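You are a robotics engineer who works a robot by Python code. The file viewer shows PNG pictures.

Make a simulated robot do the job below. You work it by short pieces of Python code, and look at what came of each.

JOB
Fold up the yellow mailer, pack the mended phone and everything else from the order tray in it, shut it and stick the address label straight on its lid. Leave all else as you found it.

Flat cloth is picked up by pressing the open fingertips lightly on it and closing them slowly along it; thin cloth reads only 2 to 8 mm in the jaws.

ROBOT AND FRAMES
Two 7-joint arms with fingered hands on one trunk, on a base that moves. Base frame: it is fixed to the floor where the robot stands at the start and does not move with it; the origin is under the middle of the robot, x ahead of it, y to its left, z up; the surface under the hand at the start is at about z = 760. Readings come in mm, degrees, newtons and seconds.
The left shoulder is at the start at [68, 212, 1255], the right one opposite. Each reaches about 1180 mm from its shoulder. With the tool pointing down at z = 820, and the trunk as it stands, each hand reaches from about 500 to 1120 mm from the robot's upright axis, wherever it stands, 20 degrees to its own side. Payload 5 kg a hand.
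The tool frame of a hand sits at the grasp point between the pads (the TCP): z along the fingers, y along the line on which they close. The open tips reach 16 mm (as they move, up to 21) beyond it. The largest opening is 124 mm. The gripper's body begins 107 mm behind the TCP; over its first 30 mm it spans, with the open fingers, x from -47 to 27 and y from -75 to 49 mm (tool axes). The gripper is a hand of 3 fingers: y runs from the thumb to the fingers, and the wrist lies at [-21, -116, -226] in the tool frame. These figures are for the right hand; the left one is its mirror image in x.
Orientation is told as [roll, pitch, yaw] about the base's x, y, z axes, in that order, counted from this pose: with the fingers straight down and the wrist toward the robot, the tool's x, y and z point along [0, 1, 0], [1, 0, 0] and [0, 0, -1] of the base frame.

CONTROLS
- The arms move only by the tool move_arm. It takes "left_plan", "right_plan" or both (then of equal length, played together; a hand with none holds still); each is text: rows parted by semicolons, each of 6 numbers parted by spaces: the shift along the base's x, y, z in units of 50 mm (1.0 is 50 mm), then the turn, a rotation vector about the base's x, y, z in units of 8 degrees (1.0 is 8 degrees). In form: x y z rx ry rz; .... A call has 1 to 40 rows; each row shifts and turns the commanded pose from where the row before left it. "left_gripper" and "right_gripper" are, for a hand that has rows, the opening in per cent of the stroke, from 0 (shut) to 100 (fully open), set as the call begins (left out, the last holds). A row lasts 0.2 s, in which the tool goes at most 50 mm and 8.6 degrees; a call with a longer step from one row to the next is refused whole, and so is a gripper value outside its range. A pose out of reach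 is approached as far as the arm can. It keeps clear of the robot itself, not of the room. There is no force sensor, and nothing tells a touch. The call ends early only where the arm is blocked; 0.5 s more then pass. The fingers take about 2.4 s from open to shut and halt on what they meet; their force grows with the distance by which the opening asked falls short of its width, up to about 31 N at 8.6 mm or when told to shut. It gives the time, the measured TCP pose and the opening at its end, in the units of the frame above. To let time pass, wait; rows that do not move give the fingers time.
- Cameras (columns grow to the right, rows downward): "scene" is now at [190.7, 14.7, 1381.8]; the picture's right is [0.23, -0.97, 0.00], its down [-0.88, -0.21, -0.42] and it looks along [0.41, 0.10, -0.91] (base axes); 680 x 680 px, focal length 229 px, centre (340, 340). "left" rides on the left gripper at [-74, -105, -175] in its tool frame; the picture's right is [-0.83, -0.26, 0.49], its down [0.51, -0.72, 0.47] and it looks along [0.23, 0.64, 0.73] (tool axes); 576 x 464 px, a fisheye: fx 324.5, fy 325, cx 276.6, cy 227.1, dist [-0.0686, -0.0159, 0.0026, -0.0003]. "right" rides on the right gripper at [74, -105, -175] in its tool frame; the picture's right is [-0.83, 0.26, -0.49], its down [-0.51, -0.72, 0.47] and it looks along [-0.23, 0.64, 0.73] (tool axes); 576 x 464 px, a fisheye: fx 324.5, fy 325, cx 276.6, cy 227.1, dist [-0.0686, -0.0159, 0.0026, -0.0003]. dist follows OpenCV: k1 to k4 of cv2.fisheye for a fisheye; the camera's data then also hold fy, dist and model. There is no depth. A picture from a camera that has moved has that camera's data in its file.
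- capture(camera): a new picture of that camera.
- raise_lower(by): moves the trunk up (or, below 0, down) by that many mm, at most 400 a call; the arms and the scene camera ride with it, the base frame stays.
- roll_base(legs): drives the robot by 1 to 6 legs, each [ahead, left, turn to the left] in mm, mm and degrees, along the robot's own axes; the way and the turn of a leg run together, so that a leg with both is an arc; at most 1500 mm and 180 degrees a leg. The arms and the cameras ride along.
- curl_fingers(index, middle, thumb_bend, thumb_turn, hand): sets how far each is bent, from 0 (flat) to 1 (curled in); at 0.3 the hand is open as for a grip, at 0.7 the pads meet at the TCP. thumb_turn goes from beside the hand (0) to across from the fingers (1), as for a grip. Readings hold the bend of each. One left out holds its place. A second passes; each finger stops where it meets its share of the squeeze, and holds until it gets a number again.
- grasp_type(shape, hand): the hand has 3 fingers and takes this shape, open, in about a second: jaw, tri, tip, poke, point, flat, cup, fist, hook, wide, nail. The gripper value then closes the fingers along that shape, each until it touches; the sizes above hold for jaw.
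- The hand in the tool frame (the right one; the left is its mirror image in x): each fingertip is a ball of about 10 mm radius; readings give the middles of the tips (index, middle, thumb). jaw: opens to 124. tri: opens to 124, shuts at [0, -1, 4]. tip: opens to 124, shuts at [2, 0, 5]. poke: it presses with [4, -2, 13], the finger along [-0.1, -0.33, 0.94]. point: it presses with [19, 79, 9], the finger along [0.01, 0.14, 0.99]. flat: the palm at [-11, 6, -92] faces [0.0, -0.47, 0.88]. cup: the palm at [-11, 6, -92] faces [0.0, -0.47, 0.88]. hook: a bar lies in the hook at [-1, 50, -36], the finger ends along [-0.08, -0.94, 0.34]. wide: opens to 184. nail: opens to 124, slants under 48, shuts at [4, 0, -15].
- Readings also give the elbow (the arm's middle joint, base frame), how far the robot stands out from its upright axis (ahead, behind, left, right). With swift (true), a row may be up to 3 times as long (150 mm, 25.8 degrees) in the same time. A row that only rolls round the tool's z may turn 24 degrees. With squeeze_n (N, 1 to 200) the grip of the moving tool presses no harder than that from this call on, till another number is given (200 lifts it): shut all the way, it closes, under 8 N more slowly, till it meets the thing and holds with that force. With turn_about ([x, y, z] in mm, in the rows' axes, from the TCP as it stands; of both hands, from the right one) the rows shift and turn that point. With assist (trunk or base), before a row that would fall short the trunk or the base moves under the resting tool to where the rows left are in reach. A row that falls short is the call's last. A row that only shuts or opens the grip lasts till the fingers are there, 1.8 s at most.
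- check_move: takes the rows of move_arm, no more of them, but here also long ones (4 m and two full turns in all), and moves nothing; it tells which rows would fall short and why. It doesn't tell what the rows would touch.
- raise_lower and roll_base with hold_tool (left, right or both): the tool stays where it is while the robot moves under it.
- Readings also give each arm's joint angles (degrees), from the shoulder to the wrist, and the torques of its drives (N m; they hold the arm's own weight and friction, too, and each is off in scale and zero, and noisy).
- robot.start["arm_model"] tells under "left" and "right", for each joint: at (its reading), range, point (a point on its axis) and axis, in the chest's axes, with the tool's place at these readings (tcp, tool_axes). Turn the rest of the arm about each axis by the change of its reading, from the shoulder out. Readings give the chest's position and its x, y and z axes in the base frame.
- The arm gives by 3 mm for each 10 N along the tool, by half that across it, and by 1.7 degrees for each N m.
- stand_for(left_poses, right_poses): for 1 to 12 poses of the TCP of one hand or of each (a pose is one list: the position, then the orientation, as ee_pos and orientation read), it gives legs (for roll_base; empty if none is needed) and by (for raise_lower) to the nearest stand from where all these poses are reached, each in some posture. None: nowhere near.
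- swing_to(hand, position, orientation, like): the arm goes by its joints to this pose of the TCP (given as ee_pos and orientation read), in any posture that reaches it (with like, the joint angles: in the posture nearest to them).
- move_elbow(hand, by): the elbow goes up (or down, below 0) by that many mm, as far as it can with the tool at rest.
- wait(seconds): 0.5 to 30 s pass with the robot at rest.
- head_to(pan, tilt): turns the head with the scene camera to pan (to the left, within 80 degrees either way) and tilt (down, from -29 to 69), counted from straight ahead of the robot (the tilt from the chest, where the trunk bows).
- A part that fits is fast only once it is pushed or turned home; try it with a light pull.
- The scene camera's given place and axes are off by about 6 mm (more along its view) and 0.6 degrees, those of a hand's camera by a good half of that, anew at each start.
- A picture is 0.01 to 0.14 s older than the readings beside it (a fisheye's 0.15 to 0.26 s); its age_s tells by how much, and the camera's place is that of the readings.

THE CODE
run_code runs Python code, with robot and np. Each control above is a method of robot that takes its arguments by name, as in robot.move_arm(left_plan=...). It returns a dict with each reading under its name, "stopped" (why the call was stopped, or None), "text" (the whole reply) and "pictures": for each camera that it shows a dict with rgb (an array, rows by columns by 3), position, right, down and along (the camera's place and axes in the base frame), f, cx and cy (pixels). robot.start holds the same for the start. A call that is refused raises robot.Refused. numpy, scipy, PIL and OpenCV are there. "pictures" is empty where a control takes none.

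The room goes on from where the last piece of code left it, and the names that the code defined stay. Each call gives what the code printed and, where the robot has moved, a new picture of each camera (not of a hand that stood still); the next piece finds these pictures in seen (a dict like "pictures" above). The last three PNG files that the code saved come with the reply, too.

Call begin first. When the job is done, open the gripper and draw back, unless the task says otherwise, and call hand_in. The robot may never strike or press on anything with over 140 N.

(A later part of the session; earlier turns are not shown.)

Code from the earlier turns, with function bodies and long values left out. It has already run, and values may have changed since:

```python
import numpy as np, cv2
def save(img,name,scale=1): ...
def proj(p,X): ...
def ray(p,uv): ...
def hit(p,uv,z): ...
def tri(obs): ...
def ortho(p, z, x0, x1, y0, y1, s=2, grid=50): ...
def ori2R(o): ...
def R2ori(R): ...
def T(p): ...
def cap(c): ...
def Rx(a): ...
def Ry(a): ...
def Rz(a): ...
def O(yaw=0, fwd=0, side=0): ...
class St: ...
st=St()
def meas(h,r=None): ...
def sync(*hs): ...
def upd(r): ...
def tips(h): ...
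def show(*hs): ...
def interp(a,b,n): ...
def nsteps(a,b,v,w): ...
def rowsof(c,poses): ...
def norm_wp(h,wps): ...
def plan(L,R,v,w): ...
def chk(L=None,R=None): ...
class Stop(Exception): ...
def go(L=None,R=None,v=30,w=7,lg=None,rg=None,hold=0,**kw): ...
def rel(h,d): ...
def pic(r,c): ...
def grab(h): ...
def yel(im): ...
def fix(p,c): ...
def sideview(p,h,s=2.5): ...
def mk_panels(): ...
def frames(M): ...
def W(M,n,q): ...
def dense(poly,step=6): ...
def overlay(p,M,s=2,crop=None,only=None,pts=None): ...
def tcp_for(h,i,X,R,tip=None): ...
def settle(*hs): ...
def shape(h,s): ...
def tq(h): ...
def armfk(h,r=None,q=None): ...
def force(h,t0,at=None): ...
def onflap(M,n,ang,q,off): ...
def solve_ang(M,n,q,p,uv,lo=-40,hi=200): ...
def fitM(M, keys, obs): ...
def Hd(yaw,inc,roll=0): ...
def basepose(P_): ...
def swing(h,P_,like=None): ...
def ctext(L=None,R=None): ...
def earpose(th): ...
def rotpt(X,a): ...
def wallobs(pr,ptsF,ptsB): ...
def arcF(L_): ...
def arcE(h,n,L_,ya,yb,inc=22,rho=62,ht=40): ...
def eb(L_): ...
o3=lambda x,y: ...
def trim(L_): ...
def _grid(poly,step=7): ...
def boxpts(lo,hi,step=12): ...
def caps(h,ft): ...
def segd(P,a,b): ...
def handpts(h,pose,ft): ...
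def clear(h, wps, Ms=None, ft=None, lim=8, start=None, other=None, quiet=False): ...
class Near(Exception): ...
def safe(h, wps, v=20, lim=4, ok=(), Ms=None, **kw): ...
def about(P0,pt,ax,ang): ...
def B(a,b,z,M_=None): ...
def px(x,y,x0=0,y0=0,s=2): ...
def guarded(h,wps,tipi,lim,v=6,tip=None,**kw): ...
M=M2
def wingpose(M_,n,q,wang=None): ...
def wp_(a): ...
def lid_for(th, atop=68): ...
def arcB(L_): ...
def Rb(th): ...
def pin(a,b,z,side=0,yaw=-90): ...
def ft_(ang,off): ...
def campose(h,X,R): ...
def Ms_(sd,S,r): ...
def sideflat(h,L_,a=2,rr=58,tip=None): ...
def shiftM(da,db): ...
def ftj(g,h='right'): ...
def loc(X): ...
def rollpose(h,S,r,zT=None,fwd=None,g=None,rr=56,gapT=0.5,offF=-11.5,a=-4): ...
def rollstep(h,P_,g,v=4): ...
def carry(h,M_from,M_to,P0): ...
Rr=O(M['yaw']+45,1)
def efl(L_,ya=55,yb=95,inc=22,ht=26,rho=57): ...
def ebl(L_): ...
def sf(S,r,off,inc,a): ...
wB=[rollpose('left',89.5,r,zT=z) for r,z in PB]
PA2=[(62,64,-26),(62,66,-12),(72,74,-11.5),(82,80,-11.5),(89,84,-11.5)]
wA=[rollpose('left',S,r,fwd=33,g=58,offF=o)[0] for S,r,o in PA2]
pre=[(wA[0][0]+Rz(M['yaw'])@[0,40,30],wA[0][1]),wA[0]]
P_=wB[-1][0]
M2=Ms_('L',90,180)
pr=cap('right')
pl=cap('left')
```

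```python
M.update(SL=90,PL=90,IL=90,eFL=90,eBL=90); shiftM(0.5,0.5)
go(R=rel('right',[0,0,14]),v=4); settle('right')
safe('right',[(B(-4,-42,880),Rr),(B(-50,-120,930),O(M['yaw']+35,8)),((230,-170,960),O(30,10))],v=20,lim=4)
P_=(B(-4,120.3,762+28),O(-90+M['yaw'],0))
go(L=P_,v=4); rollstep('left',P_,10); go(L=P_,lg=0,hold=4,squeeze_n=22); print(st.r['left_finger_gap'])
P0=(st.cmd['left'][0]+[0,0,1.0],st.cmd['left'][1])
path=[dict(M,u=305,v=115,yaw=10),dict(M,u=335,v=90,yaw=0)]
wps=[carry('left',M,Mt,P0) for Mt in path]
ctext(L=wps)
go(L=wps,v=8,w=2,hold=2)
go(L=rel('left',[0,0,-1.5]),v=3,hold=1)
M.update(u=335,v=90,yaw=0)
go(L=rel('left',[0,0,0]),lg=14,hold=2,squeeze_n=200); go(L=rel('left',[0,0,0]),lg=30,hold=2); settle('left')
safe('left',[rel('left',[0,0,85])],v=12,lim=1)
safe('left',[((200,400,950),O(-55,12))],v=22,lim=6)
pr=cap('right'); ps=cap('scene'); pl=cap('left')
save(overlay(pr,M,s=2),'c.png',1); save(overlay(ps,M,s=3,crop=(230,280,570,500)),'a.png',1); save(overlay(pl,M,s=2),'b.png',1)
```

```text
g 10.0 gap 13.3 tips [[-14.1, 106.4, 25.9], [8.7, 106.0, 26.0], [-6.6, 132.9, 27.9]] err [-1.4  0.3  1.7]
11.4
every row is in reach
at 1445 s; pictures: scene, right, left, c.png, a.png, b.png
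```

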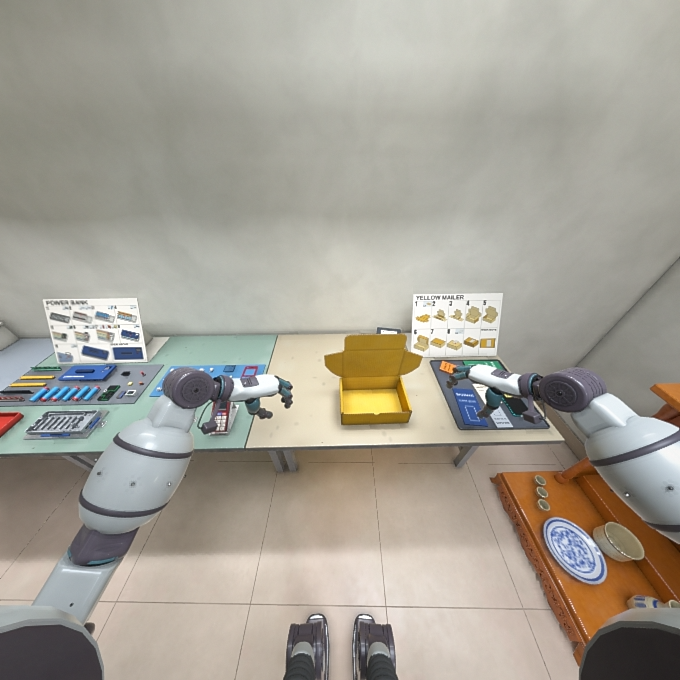

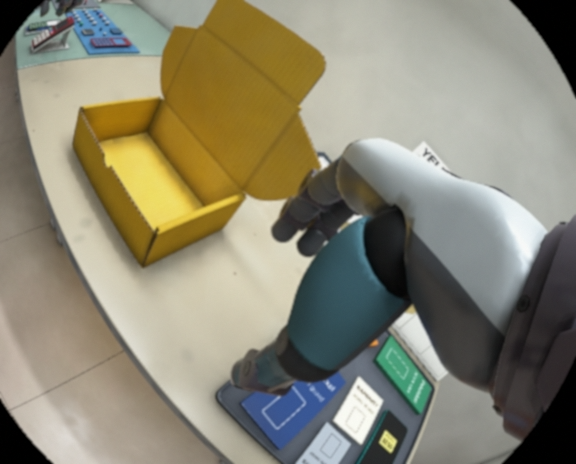

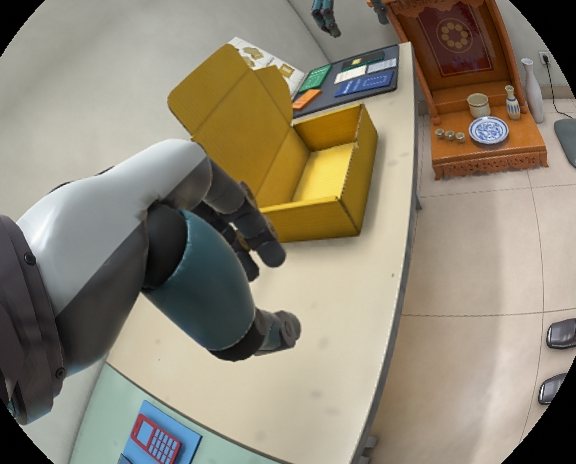

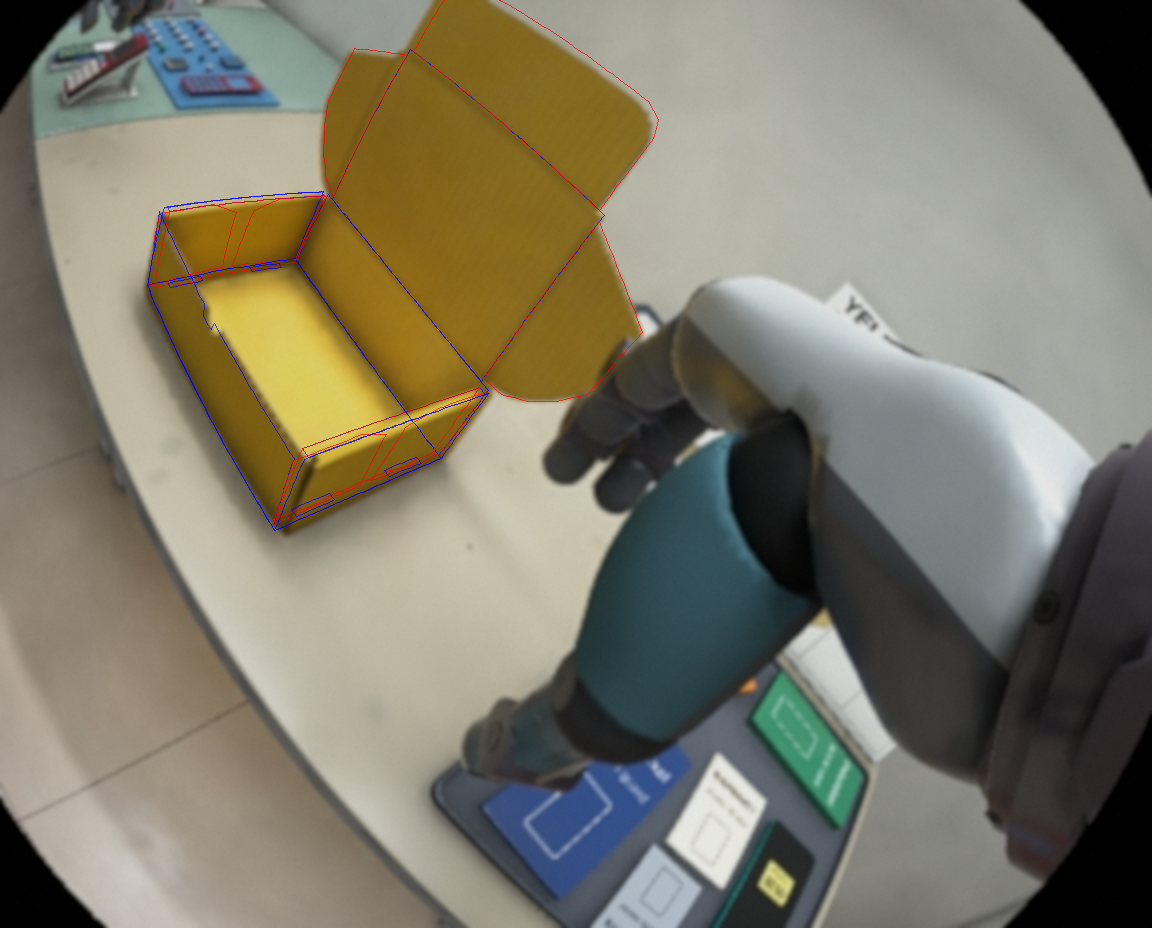

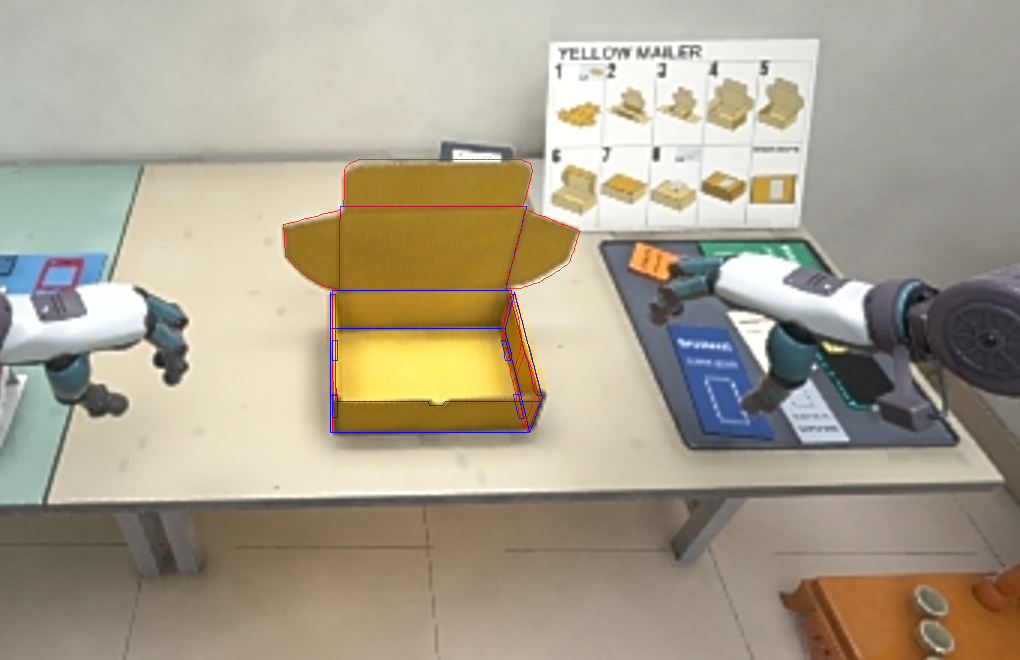

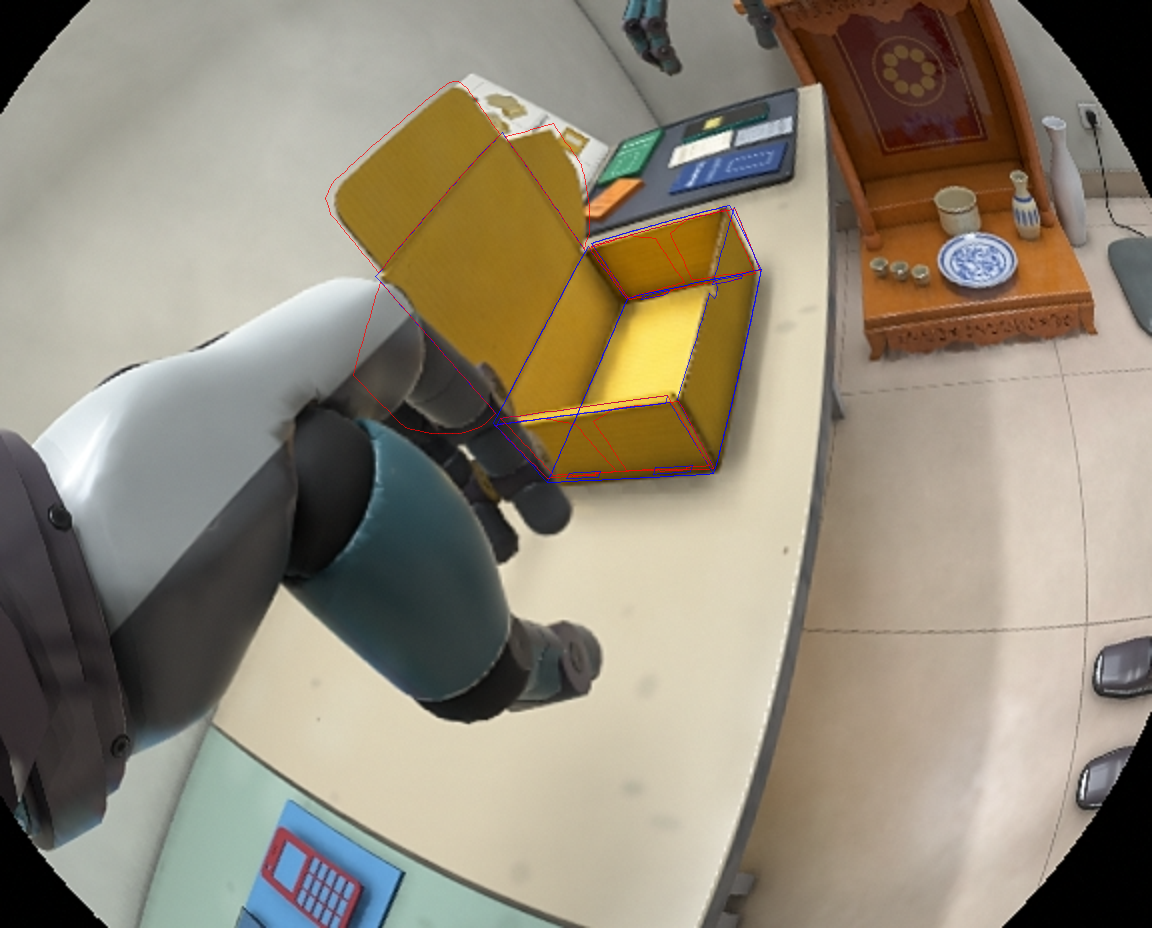

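```python
CAMR=np.array([[-0.83,0.26,-0.49],[-0.51,-0.72,0.47],[-0.23,0.64,0.73]])
def lookat(h,C,X,px_,yaw_hint):
    # pose with the camera at C, seeing X at pixel px_, hand heading near yaw_hint
    from scipy.optimize import least_squares
    m=np.array([1 if h=='right' else -1,1,1.]); A=CAMR*m
    if h=='left': A[0]*=-1
    p0=dict(cap0[h]); p0.update(position=np.zeros(3),right=A[0],down=A[1],along=A[2]); d=ray(p0,px_)
    t=(np.array(X,float)-C); t/=np.linalg.norm(t)
    s=least_squares(lambda x: np.r_[O(*x)@d-t,(x[0]-yaw_hint)/300,x[2]/400],[yaw_hint,10,0]).x
    return campose(h,C,O(*s)),s
cap0={'right':pr,'left':pl}
go(R=rel('right',[0,0,0]),rg=100,hold=3)
P1,s1=lookat('right',np.array([190,-330,1060.]),(380,-380,765),(130,230),-40); print(P1[0],s1)
P2,s2=lookat('right',np.array([60,-330,860.]),(330,-380,765),(130,230),-40); print(P2[0],s2)
clear('right',[P1],lim=30); ctext(R=P1); clear('right',[P2],lim=30); ctext(R=P2)
# shrine
print(hit(ps,(492,478),120),hit(ps,(541,590),0))
```

```text
[ 243.  -449.9  887. ] [-38.6   3.6   4.3]
[ 212.3 -466.2  786.5] [-32.3  40.7  12.7]
right near: {}
every row is in reach
right near: {}
every row is in reach
[ 291.3 -644.4  120. ] [-130.7 -706.3    0. ]
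at 1451 s; pictures: scene, right
```

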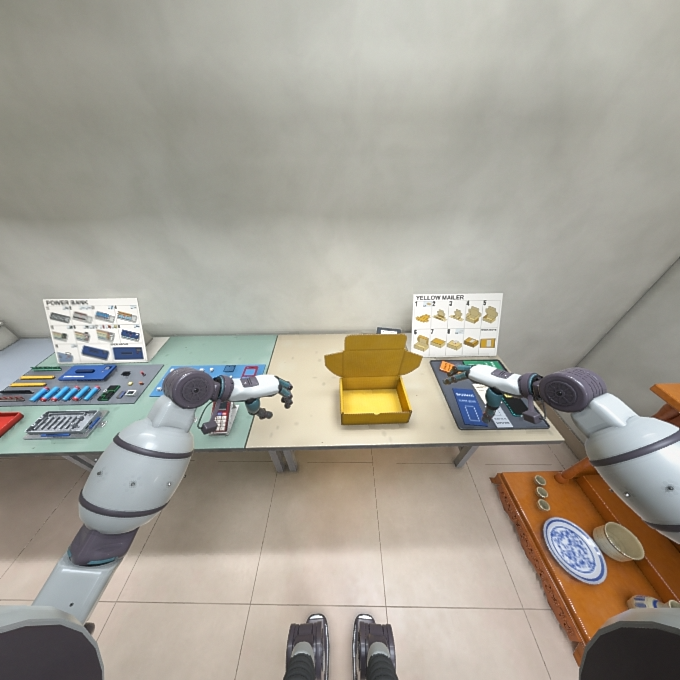

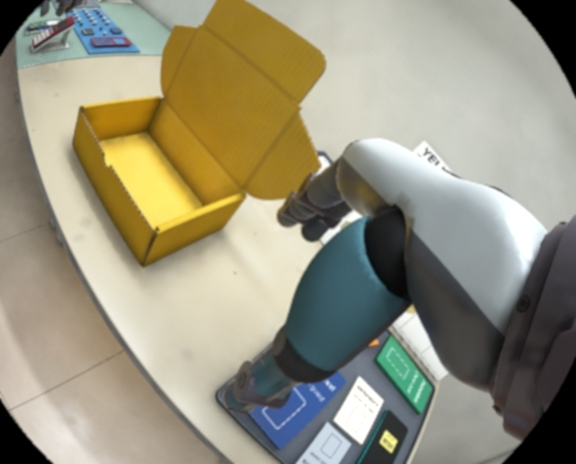

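```python
print(tri([(ps,(650,388)),(pl,px(736,7))]))
safe('right',[P1],v=22,lim=10); show('right')
v1=cap('right'); save(v1['rgb'],'a.png',2)
ortho(v1,766,200,620,-580,-170,s=2.5).save('b.png')
```

```text
(array([ 344.6, -931.7,  868.1]), [array([-0.6, -1.2]), array([1. , 0.2])])
right pos [ 240.8 -451.1  888.3] err [-2.2 -1.1  1.3] rerr [-0.  -0.1 -0. ] gap 115.3 tips [[300.9, -488.2, 889.4], [287.5, -508.2, 886.4], [184.1, -405.7, 881.1]] q [1.5, 40.8, 19.2, 100.8, 24.0, -67.6, 34.0] elb [-311.4 -319.3 1021.1]
at 1457 s; pictures: scene, right, a.png, b.png
```

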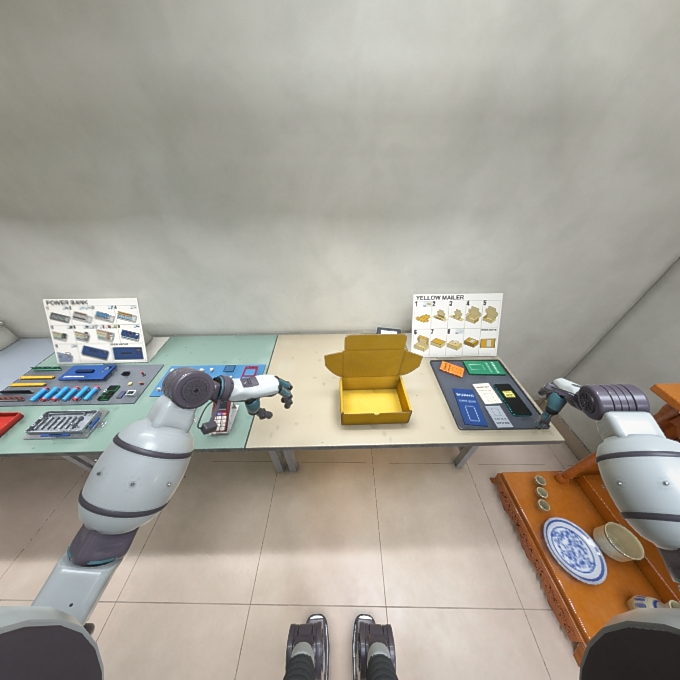

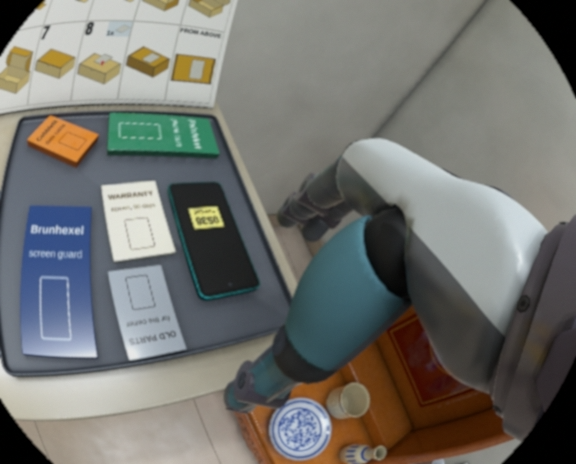

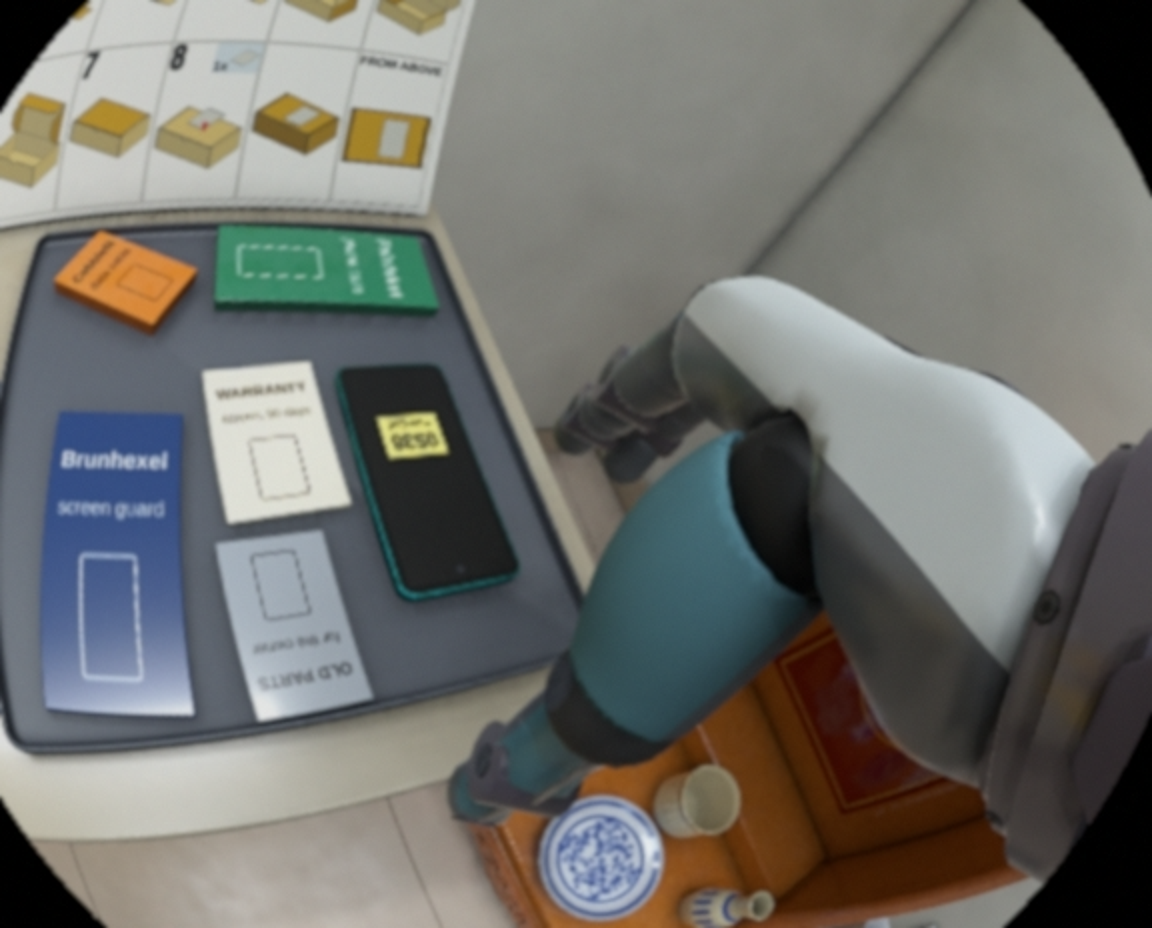

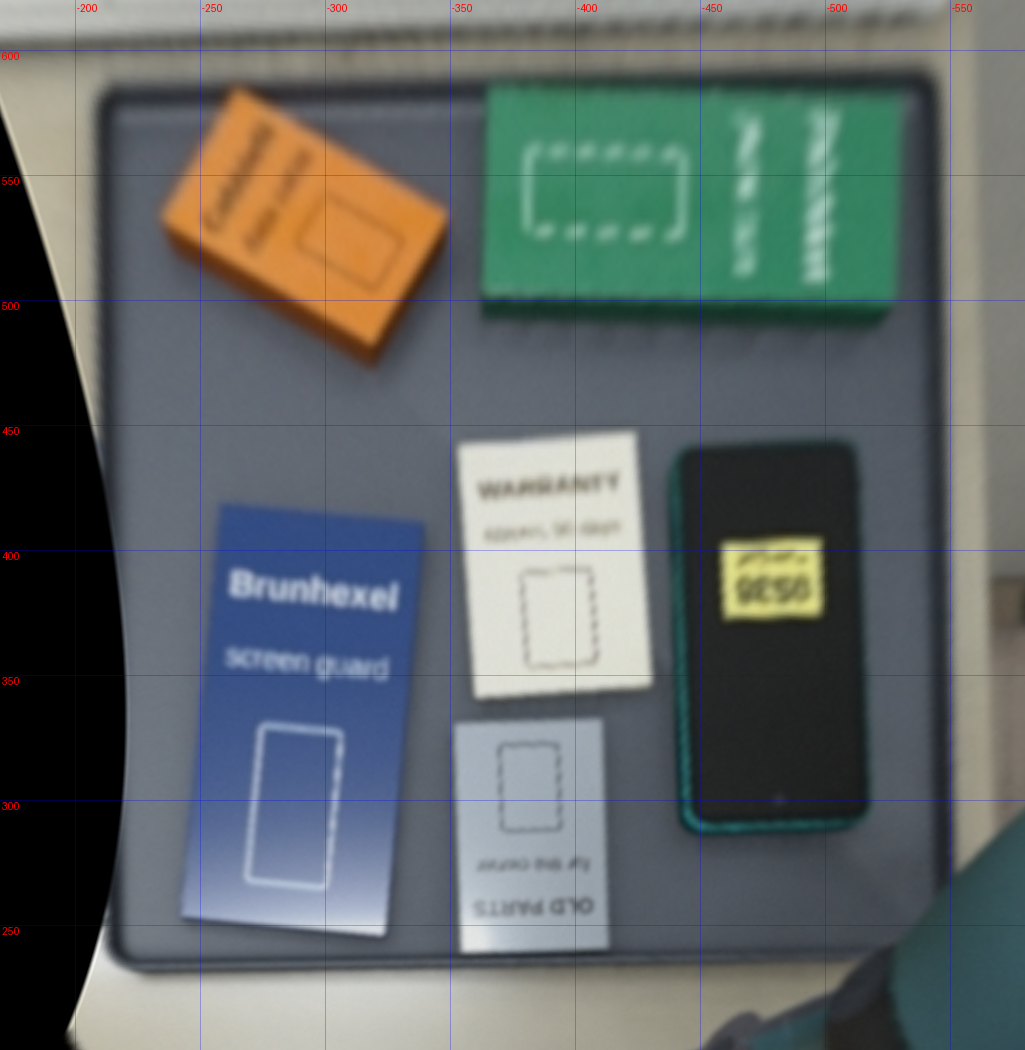

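```python
P2,s2=lookat('right',np.array([60,-300,825.]),(300,-350,765),(150,215),-40); print(P2[0],s2)
w=[(P2[0]+[-40,0,90],P2[1]),(P2[0]+[-40,0,5],P2[1])]
clear('right',w,lim=30)
safe('right',w,v=18,lim=10); show('right')
v2=cap('right'); save(v2['rgb'],'a.png',2)
save(overlay(v2,None,s=5,crop=(20,140,270,300)),'b.png',1)
```

```text
[ 217.9 -432.6  757.1] [-31.3  42.3  13.4]
right near: {'tray/tip0': (15, 1), 'tray/tip1': (13, 1), 'tray/f0': (30, 1)}
right pos [ 179.  -433.7  762.4] err [ 1.  -1.1  0.3] rerr [ 0.3 -0.2  0.1] gap 115.3 tips [[228.9, -453.8, 808.2], [222.0, -476.8, 804.2], [134.7, -406.0, 711.4]] q [-15.5, 24.2, 22.7, 90.4, 16.2, 2.8, 24.7] elb [-447.4 -207.7  967.6]
at 1461 s; pictures: scene, right, a.png, b.png
```

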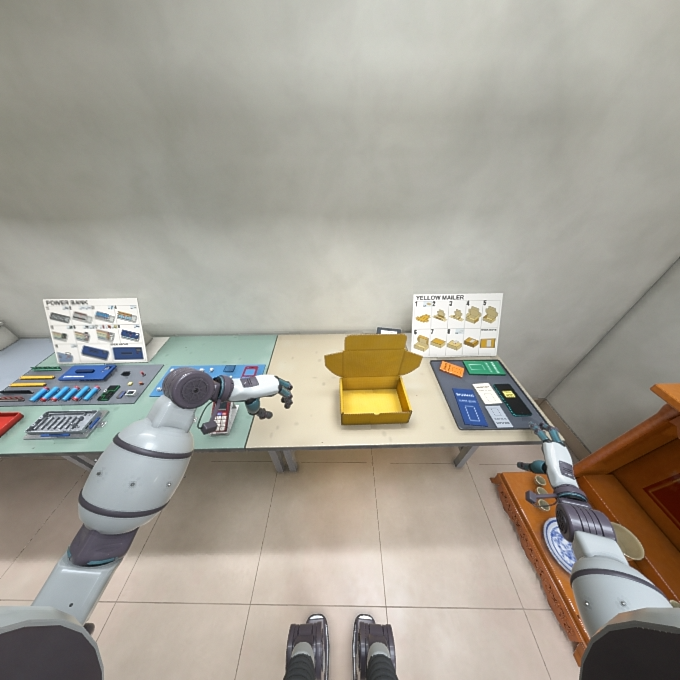

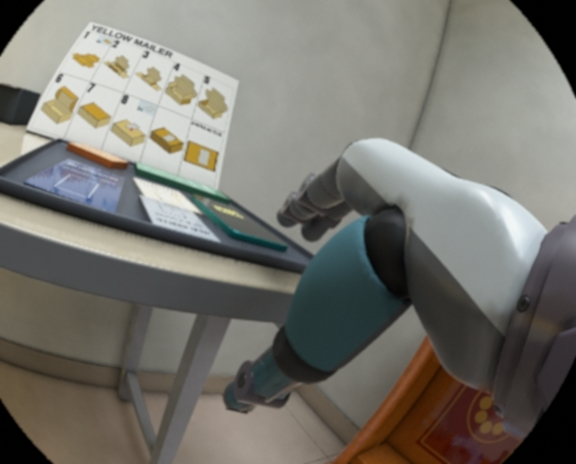

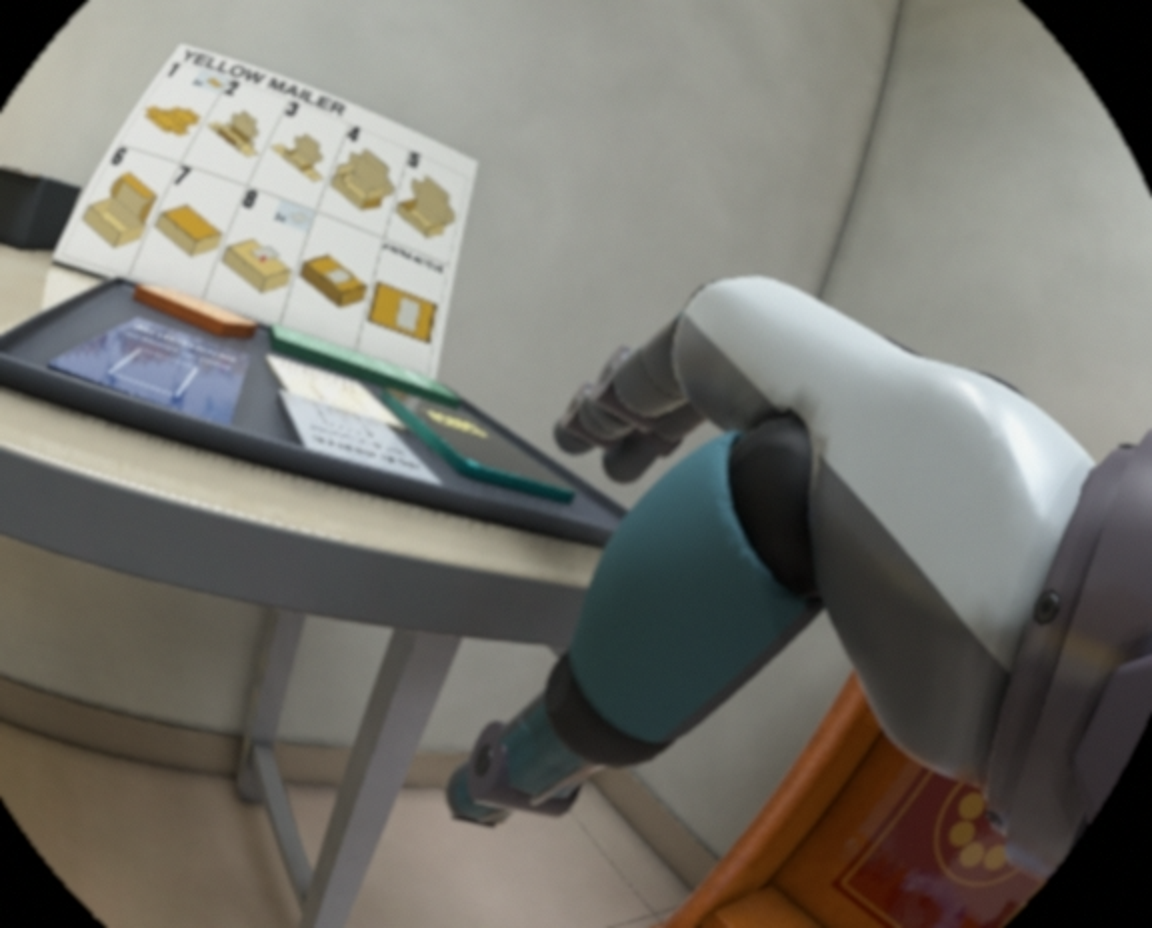

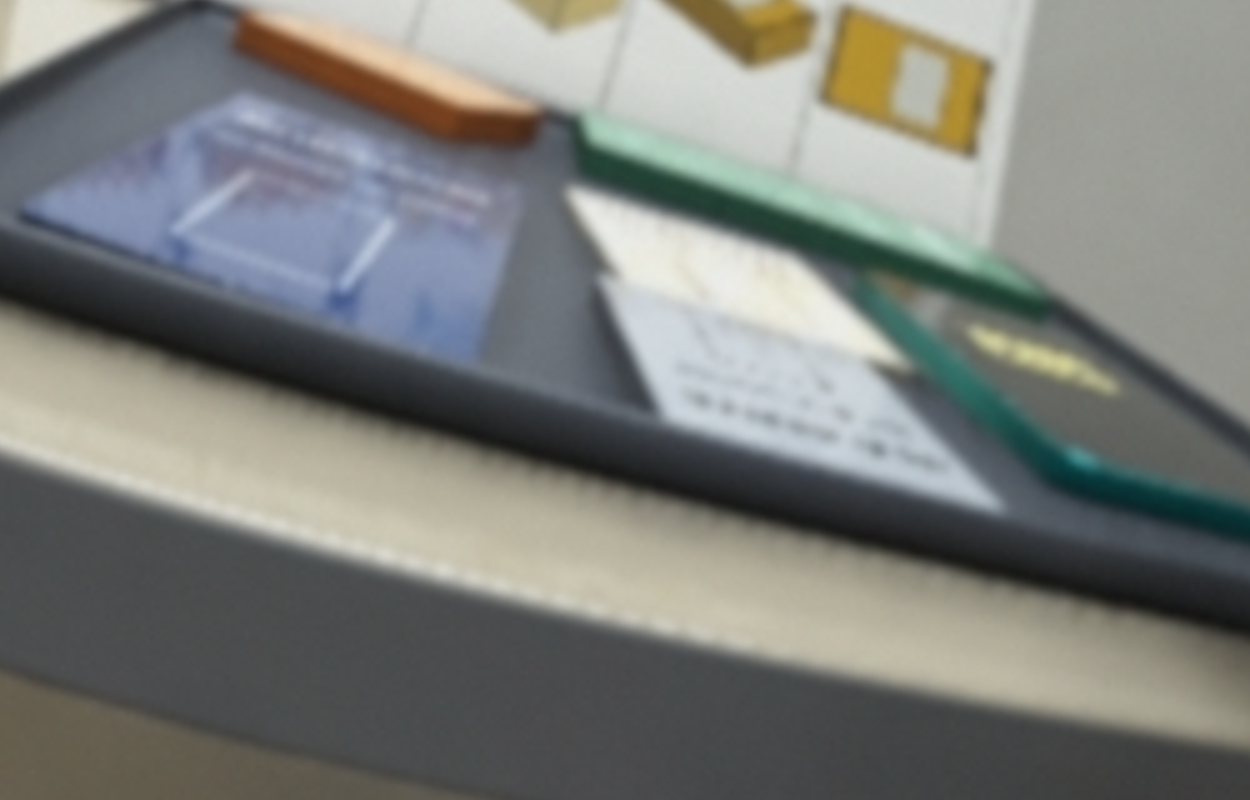

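```python
safe('right',[rel('right',[-50,0,0]),rel('right',[-50,0,130])],v=18,lim=10)
def o2(x,y,z=766): return proj(v1,np.array([620-y/2.5,-170-x/2.5,z]))
c2=lambda x,y: px(x,y,20,140,5)
for n,a,b in [('guard NL',o2(181,917),c2(18,210)),('guard FL',o2(220,503),c2(243,92)),('guard FR',o2(425,523),c2(522,185)),
              ('warr FL',o2(457,443),c2(566,186)),('warr NR',o2(654,687),c2(915,371)),('bag FL',o2(453,723),c2(598,275)),('bag NR',o2(610,948),c2(1003,510)),
              ('cable top N',o2(373,348),c2(457,113)),('cable bot N',o2(370,370),c2(455,140)),('cable top L',o2(160,217),c2(238,22)),('case top NL',o2(482,298),c2(580,138)),('case bot NL',o2(482,319),c2(578,170)),
              ('phone NL top',o2(697,820),c2(1075,455))]:
    X,r=tri([(v1,a),(v2,b)]); print(n,X,r)
# rim section
p_=v2
for xy in [(500,375),(500,415),(500,455)]:
    d=ray(v2,c2(*xy)); print(xy,[ (u,round(float((v2['position']+d*(u-v2['position'][0])/d[0])[2]),1)) for u in(230,234,238)], (v2['position']+d*(234-v2['position'][0])/d[0]))
```

```text
guard NL [ 252.8 -243.3  767.7] [array([ 0.3, -0. ]), array([-0.3, -0.3])]
guard FL [ 417.2 -259.1  767.9] [array([0.5, 0. ]), array([-0.4, -0.3])]
guard FR [ 408.9 -339.5  768.5] [array([-0.3, -0. ]), array([0.3, 0.1])]
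warr FL [ 442.2 -353.5  766.5] [array([0.5, 0.1]), array([-0.5, -0.2])]
warr NR [ 345.1 -430.7  766.6] [array([-0.7, -0.1]), array([0.6, 0.1])]
bag FL [ 329.1 -351.6  769.3] [array([0.6, 0.1]), array([-0.6, -0.3])]
bag NR [ 240.3 -411.8  770.4] [array([-1. , -0.2]), array([1.2, 0.2])]
cable top N [ 475.5 -319.5  771.3] [array([0.1, 0. ]), array([-0.1, -0.1])]
cable bot N [ 473.1 -319.8  764.6] [array([1.3, 0.1]), array([-1.1, -0.6])]
cable top L [ 527.8 -237.1  770.4] [array([0.9, 0. ]), array([-0.8, -0.5])]
case top NL [ 493.3 -360.8  773.3] [array([-0.8, -0.1]), array([0.7, 0.2])]
case bot NL [ 494.4 -362.8  764.1] [array([-0.1, -0. ]), array([0.1, 0. ])]
phone NL top [ 290.5 -446.3  770.9] [array([-0.5, -0.1]), array([0.5, 0.1])]
(500, 375) [(230, 772.2), (234, 771.1), (238, 770.0)] [ 234.  -327.5  771.1]
(500, 415) [(230, 766.9), (234, 765.7), (238, 764.4)] [ 234.  -329.1  765.7]
(500, 455) [(230, 761.5), (234, 760.1), (238, 758.8)] [ 234.  -330.8  760.1]
at 1466 s; pictures: scene, right
```

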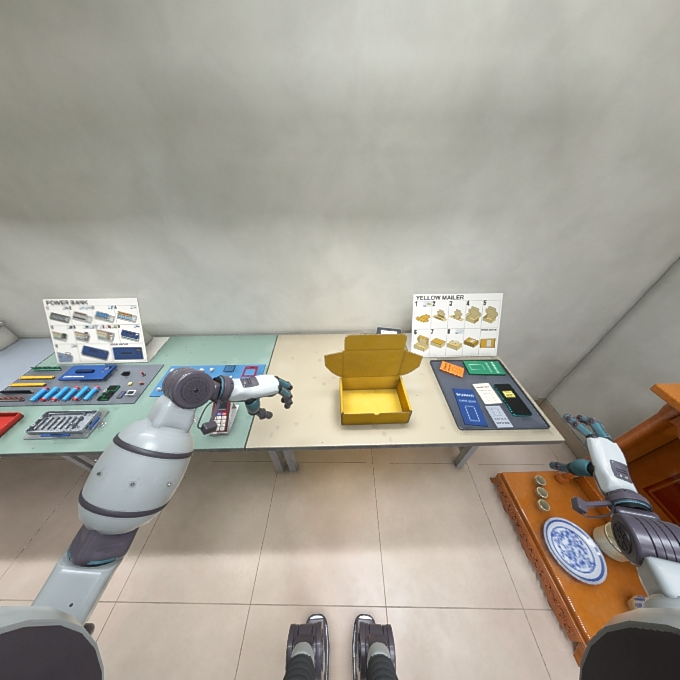

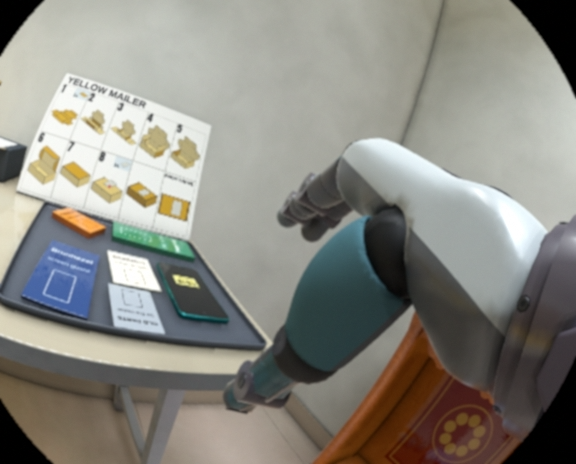

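```python
IT={}
def item(n,cs,z,p=None):
    P=np.array([hit(p or v1,c,z) for c in cs])[:,:2]
    (cx,cy),(w,h),an=cv2.minAreaRect(P.astype(np.float32))
    e=[P[1]-P[0],P[2]-P[3],P[3]-P[0],P[2]-P[1]]; L1=(e[0]+e[1])/2; L2=(e[2]+e[3])/2
    if np.linalg.norm(L1)<np.linalg.norm(L2): L1,L2=L2,L1
    a=np.degrees(np.arctan2(L1[1],L1[0])); a2=np.degrees(np.arctan2(L2[1],L2[0]))+90
    a=(a+90)%180-90; a2=a+((a2-a+90)%180-90)
    IT[n]=dict(c=P.mean(0),L=np.linalg.norm(L1),W=np.linalg.norm(L2),ang=0.7*a+0.3*a2,z=z); print(n,{k:np.round(v,1) for k,v in IT[n].items()},'skew',round(a2-a,1))
item('guard',[o2(181,917),o2(220,503),o2(425,523),o2(386,937)],768)
item('warr',[o2(457,443),o2(636,431),o2(654,687),o2(474,699)],766.5)
item('bag',[o2(453,723),o2(602,718),o2(610,948),o2(460,953)],769.5)
item('cable',[o2(160,217),o2(238,85),o2(449,213),o2(373,348)],773.5)
item('case',[o2(482,298),o2(487,84),o2(905,94),o2(897,305)],774.5)
item('phone',[o2(677,446),o2(858,439),o2(873,818),o2(690,825)],772)
for P_ in [((533,-443,780),O(-1.5,8)),((365,-475,780),O(91.5,0)),((330,-290,780),O(85,0)),((335,90,790),O(0,0))]:
    ctext(R=[((P_[0][0],P_[0][1],900),P_[1]),P_])
upd(robot.head_to(pan=-70,tilt=35)); q_=cap('scene'); save(q_['rgb'],'a.png',1.5); upd(robot.head_to(pan=0,tilt=40))
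```

```text
guard {'c': array([ 331. , -291.5]), 'L': np.float64(165.2), 'W': np.float64(81.8), 'ang': np.float64(-5.4), 'z': np.int64(768)} skew -0.2
warr {'c': array([ 393.6, -392. ]), 'L': np.float64(102.5), 'W': np.float64(71.8), 'ang': np.float64(3.9), 'z': np.float64(766.5)} skew -0.1
bag {'c': array([ 284.6, -381.9]), 'L': np.float64(91.0), 'W': np.float64(59.1), 'ang': np.float64(1.9), 'z': np.float64(769.5)} skew 0.0
cable {'c': array([ 525., -293.]), 'L': np.float64(96.9), 'W': np.float64(60.1), 'ang': np.float64(59.0), 'z': np.float64(773.5)} skew 1.4
case {'c': array([ 531.8, -443.8]), 'L': np.float64(161.9), 'W': np.float64(82.6), 'ang': np.float64(88.7), 'z': np.float64(774.5)} skew -0.6
phone {'c': array([ 363.6, -476.8]), 'L': np.float64(148.6), 'W': np.float64(71.4), 'ang': np.float64(2.1), 'z': np.int64(772)} skew 0.1
every row is in reach
right hand would fall short: row 7, 8, 9 (row 7: the arm is stretched; short by 18.0 mm and 9.0 degrees; the last pose is in reach with the trunk moved by -100.0 mm; with assist the robot looks for a place from which the rows are in reach)
every row is in reach
every row is in reach
at 1473 s; pictures: scene, a.png
```

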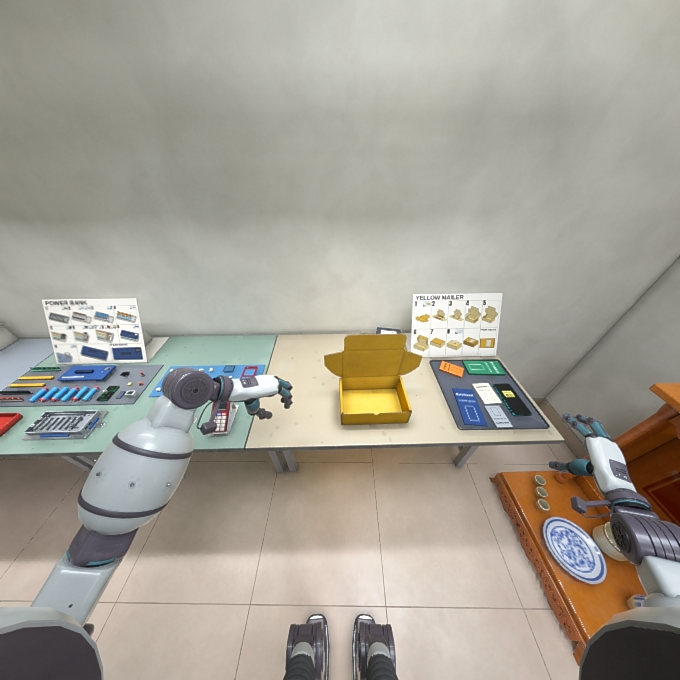

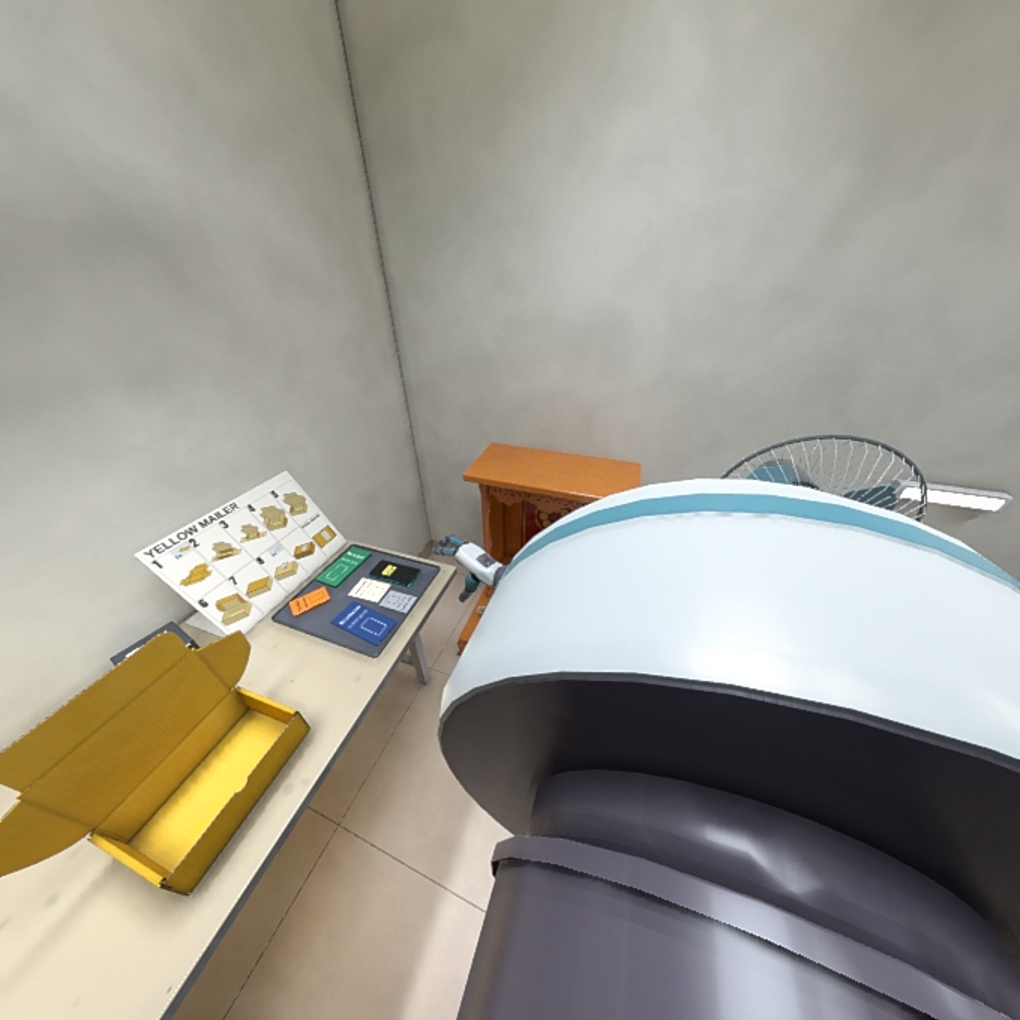

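```python
d=ray(q_,(820/1.5,500/1.5)); print(q_['position'],d,[np.round(q_['position']+d*t) for t in(900,1100,1300)])
print('fan base',hit(pl,px(1135,290),30), hit(pl,px(1110,250),30))
safe('right',[((150,-200,970),O(15,15))],v=25,lim=10)
safe('left',[((110,560,980),O(-30,15))],v=25,lim=10)
r=upd(robot.roll_base(legs=[[0,-270,0]])); print(r['stopped'],r['robot x, y, heading'],r['stands out']); settle_ok=True
sync(); show()
ps=cap('scene'); save(overlay(ps,M,s=3,crop=(150,250,500,500)),'a.png',1)
```

```text
[-247.6  125.6 1555. ] [-0.4 -0.8 -0.4] [array([-623., -604., 1185.]), array([-707., -766., 1103.]), array([-790., -928., 1021.])]
fan base [-507.7 -833.6   30. ] [ -482.5 -1012.1    30. ]
None [-277.7, -150.8, 18.9] [553.0, 260.0, 564.0, 759.0]
left pos [108.9 291.8 981.1] err [0. 0. 0.] rerr [0. 0. 0.] gap 38.3 tips [[128.4, 269.6, 984.1], [141.1, 291.6, 985.0], [85.3, 305.1, 970.8]] q [-14.4, 29.6, 26.4, 135.2, 61.6, -70.2, -23.1] elb [-430.2  409.3  984.2]
right pos [ 148.6 -468.6  970.8] err [0. 0. 0.] rerr [0. 0. 0.] gap 115.3 tips [[213.0, -443.1, 985.1], [221.2, -466.0, 984.2], [81.2, -486.5, 949.4]] q [-42.4, 69.7, 26.6, 130.4, 40.3, -30.7, 29.4] elb [-404.7 -720.3 1255.7]
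at 1483 s; pictures: scene, right, left, a.png
```

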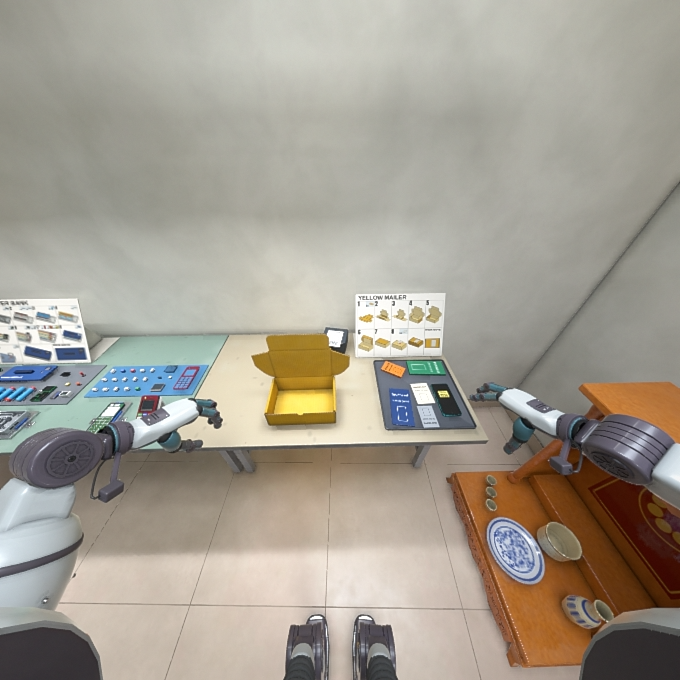

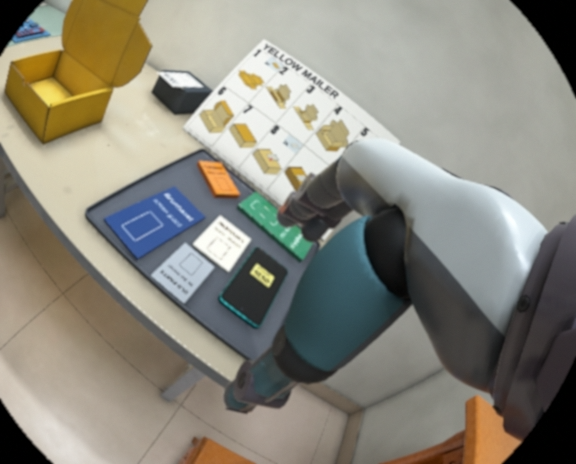

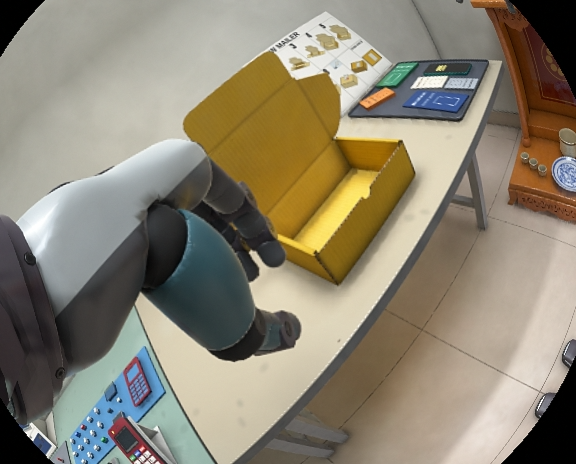

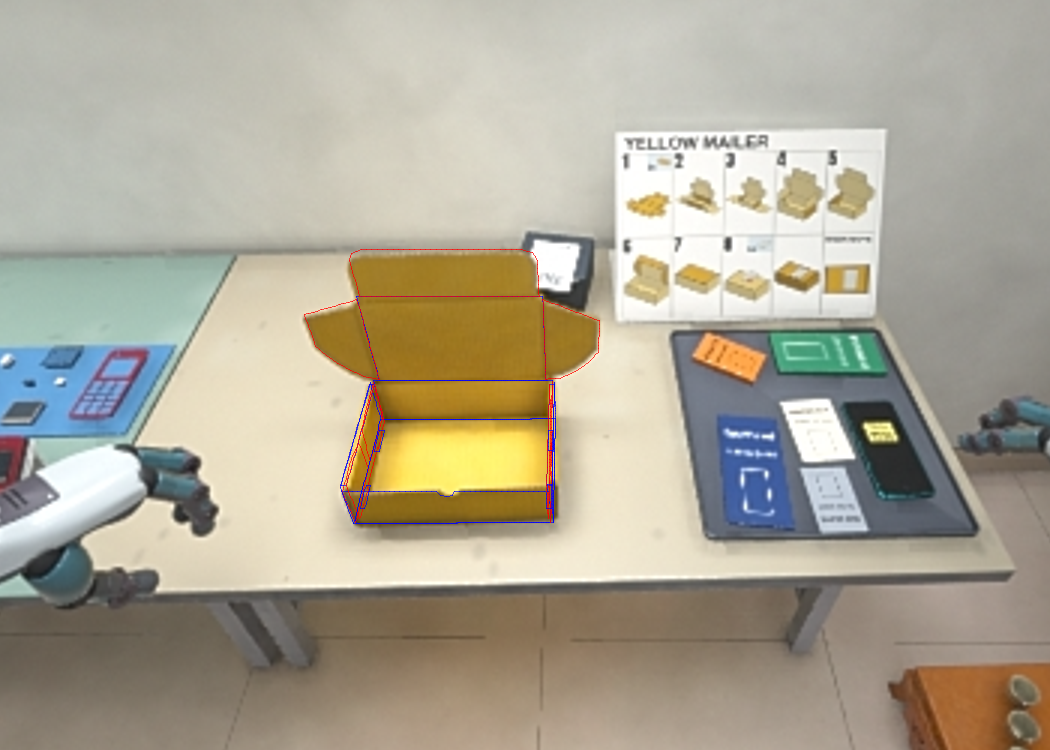

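```python
upd(robot.head_to(pan=-78,tilt=25)); q2=cap('scene'); save(q2['rgb'],'a.png',1.5); upd(robot.head_to(pan=0,tilt=40))
```

```text
at 1489 s; pictures: scene, a.png
```

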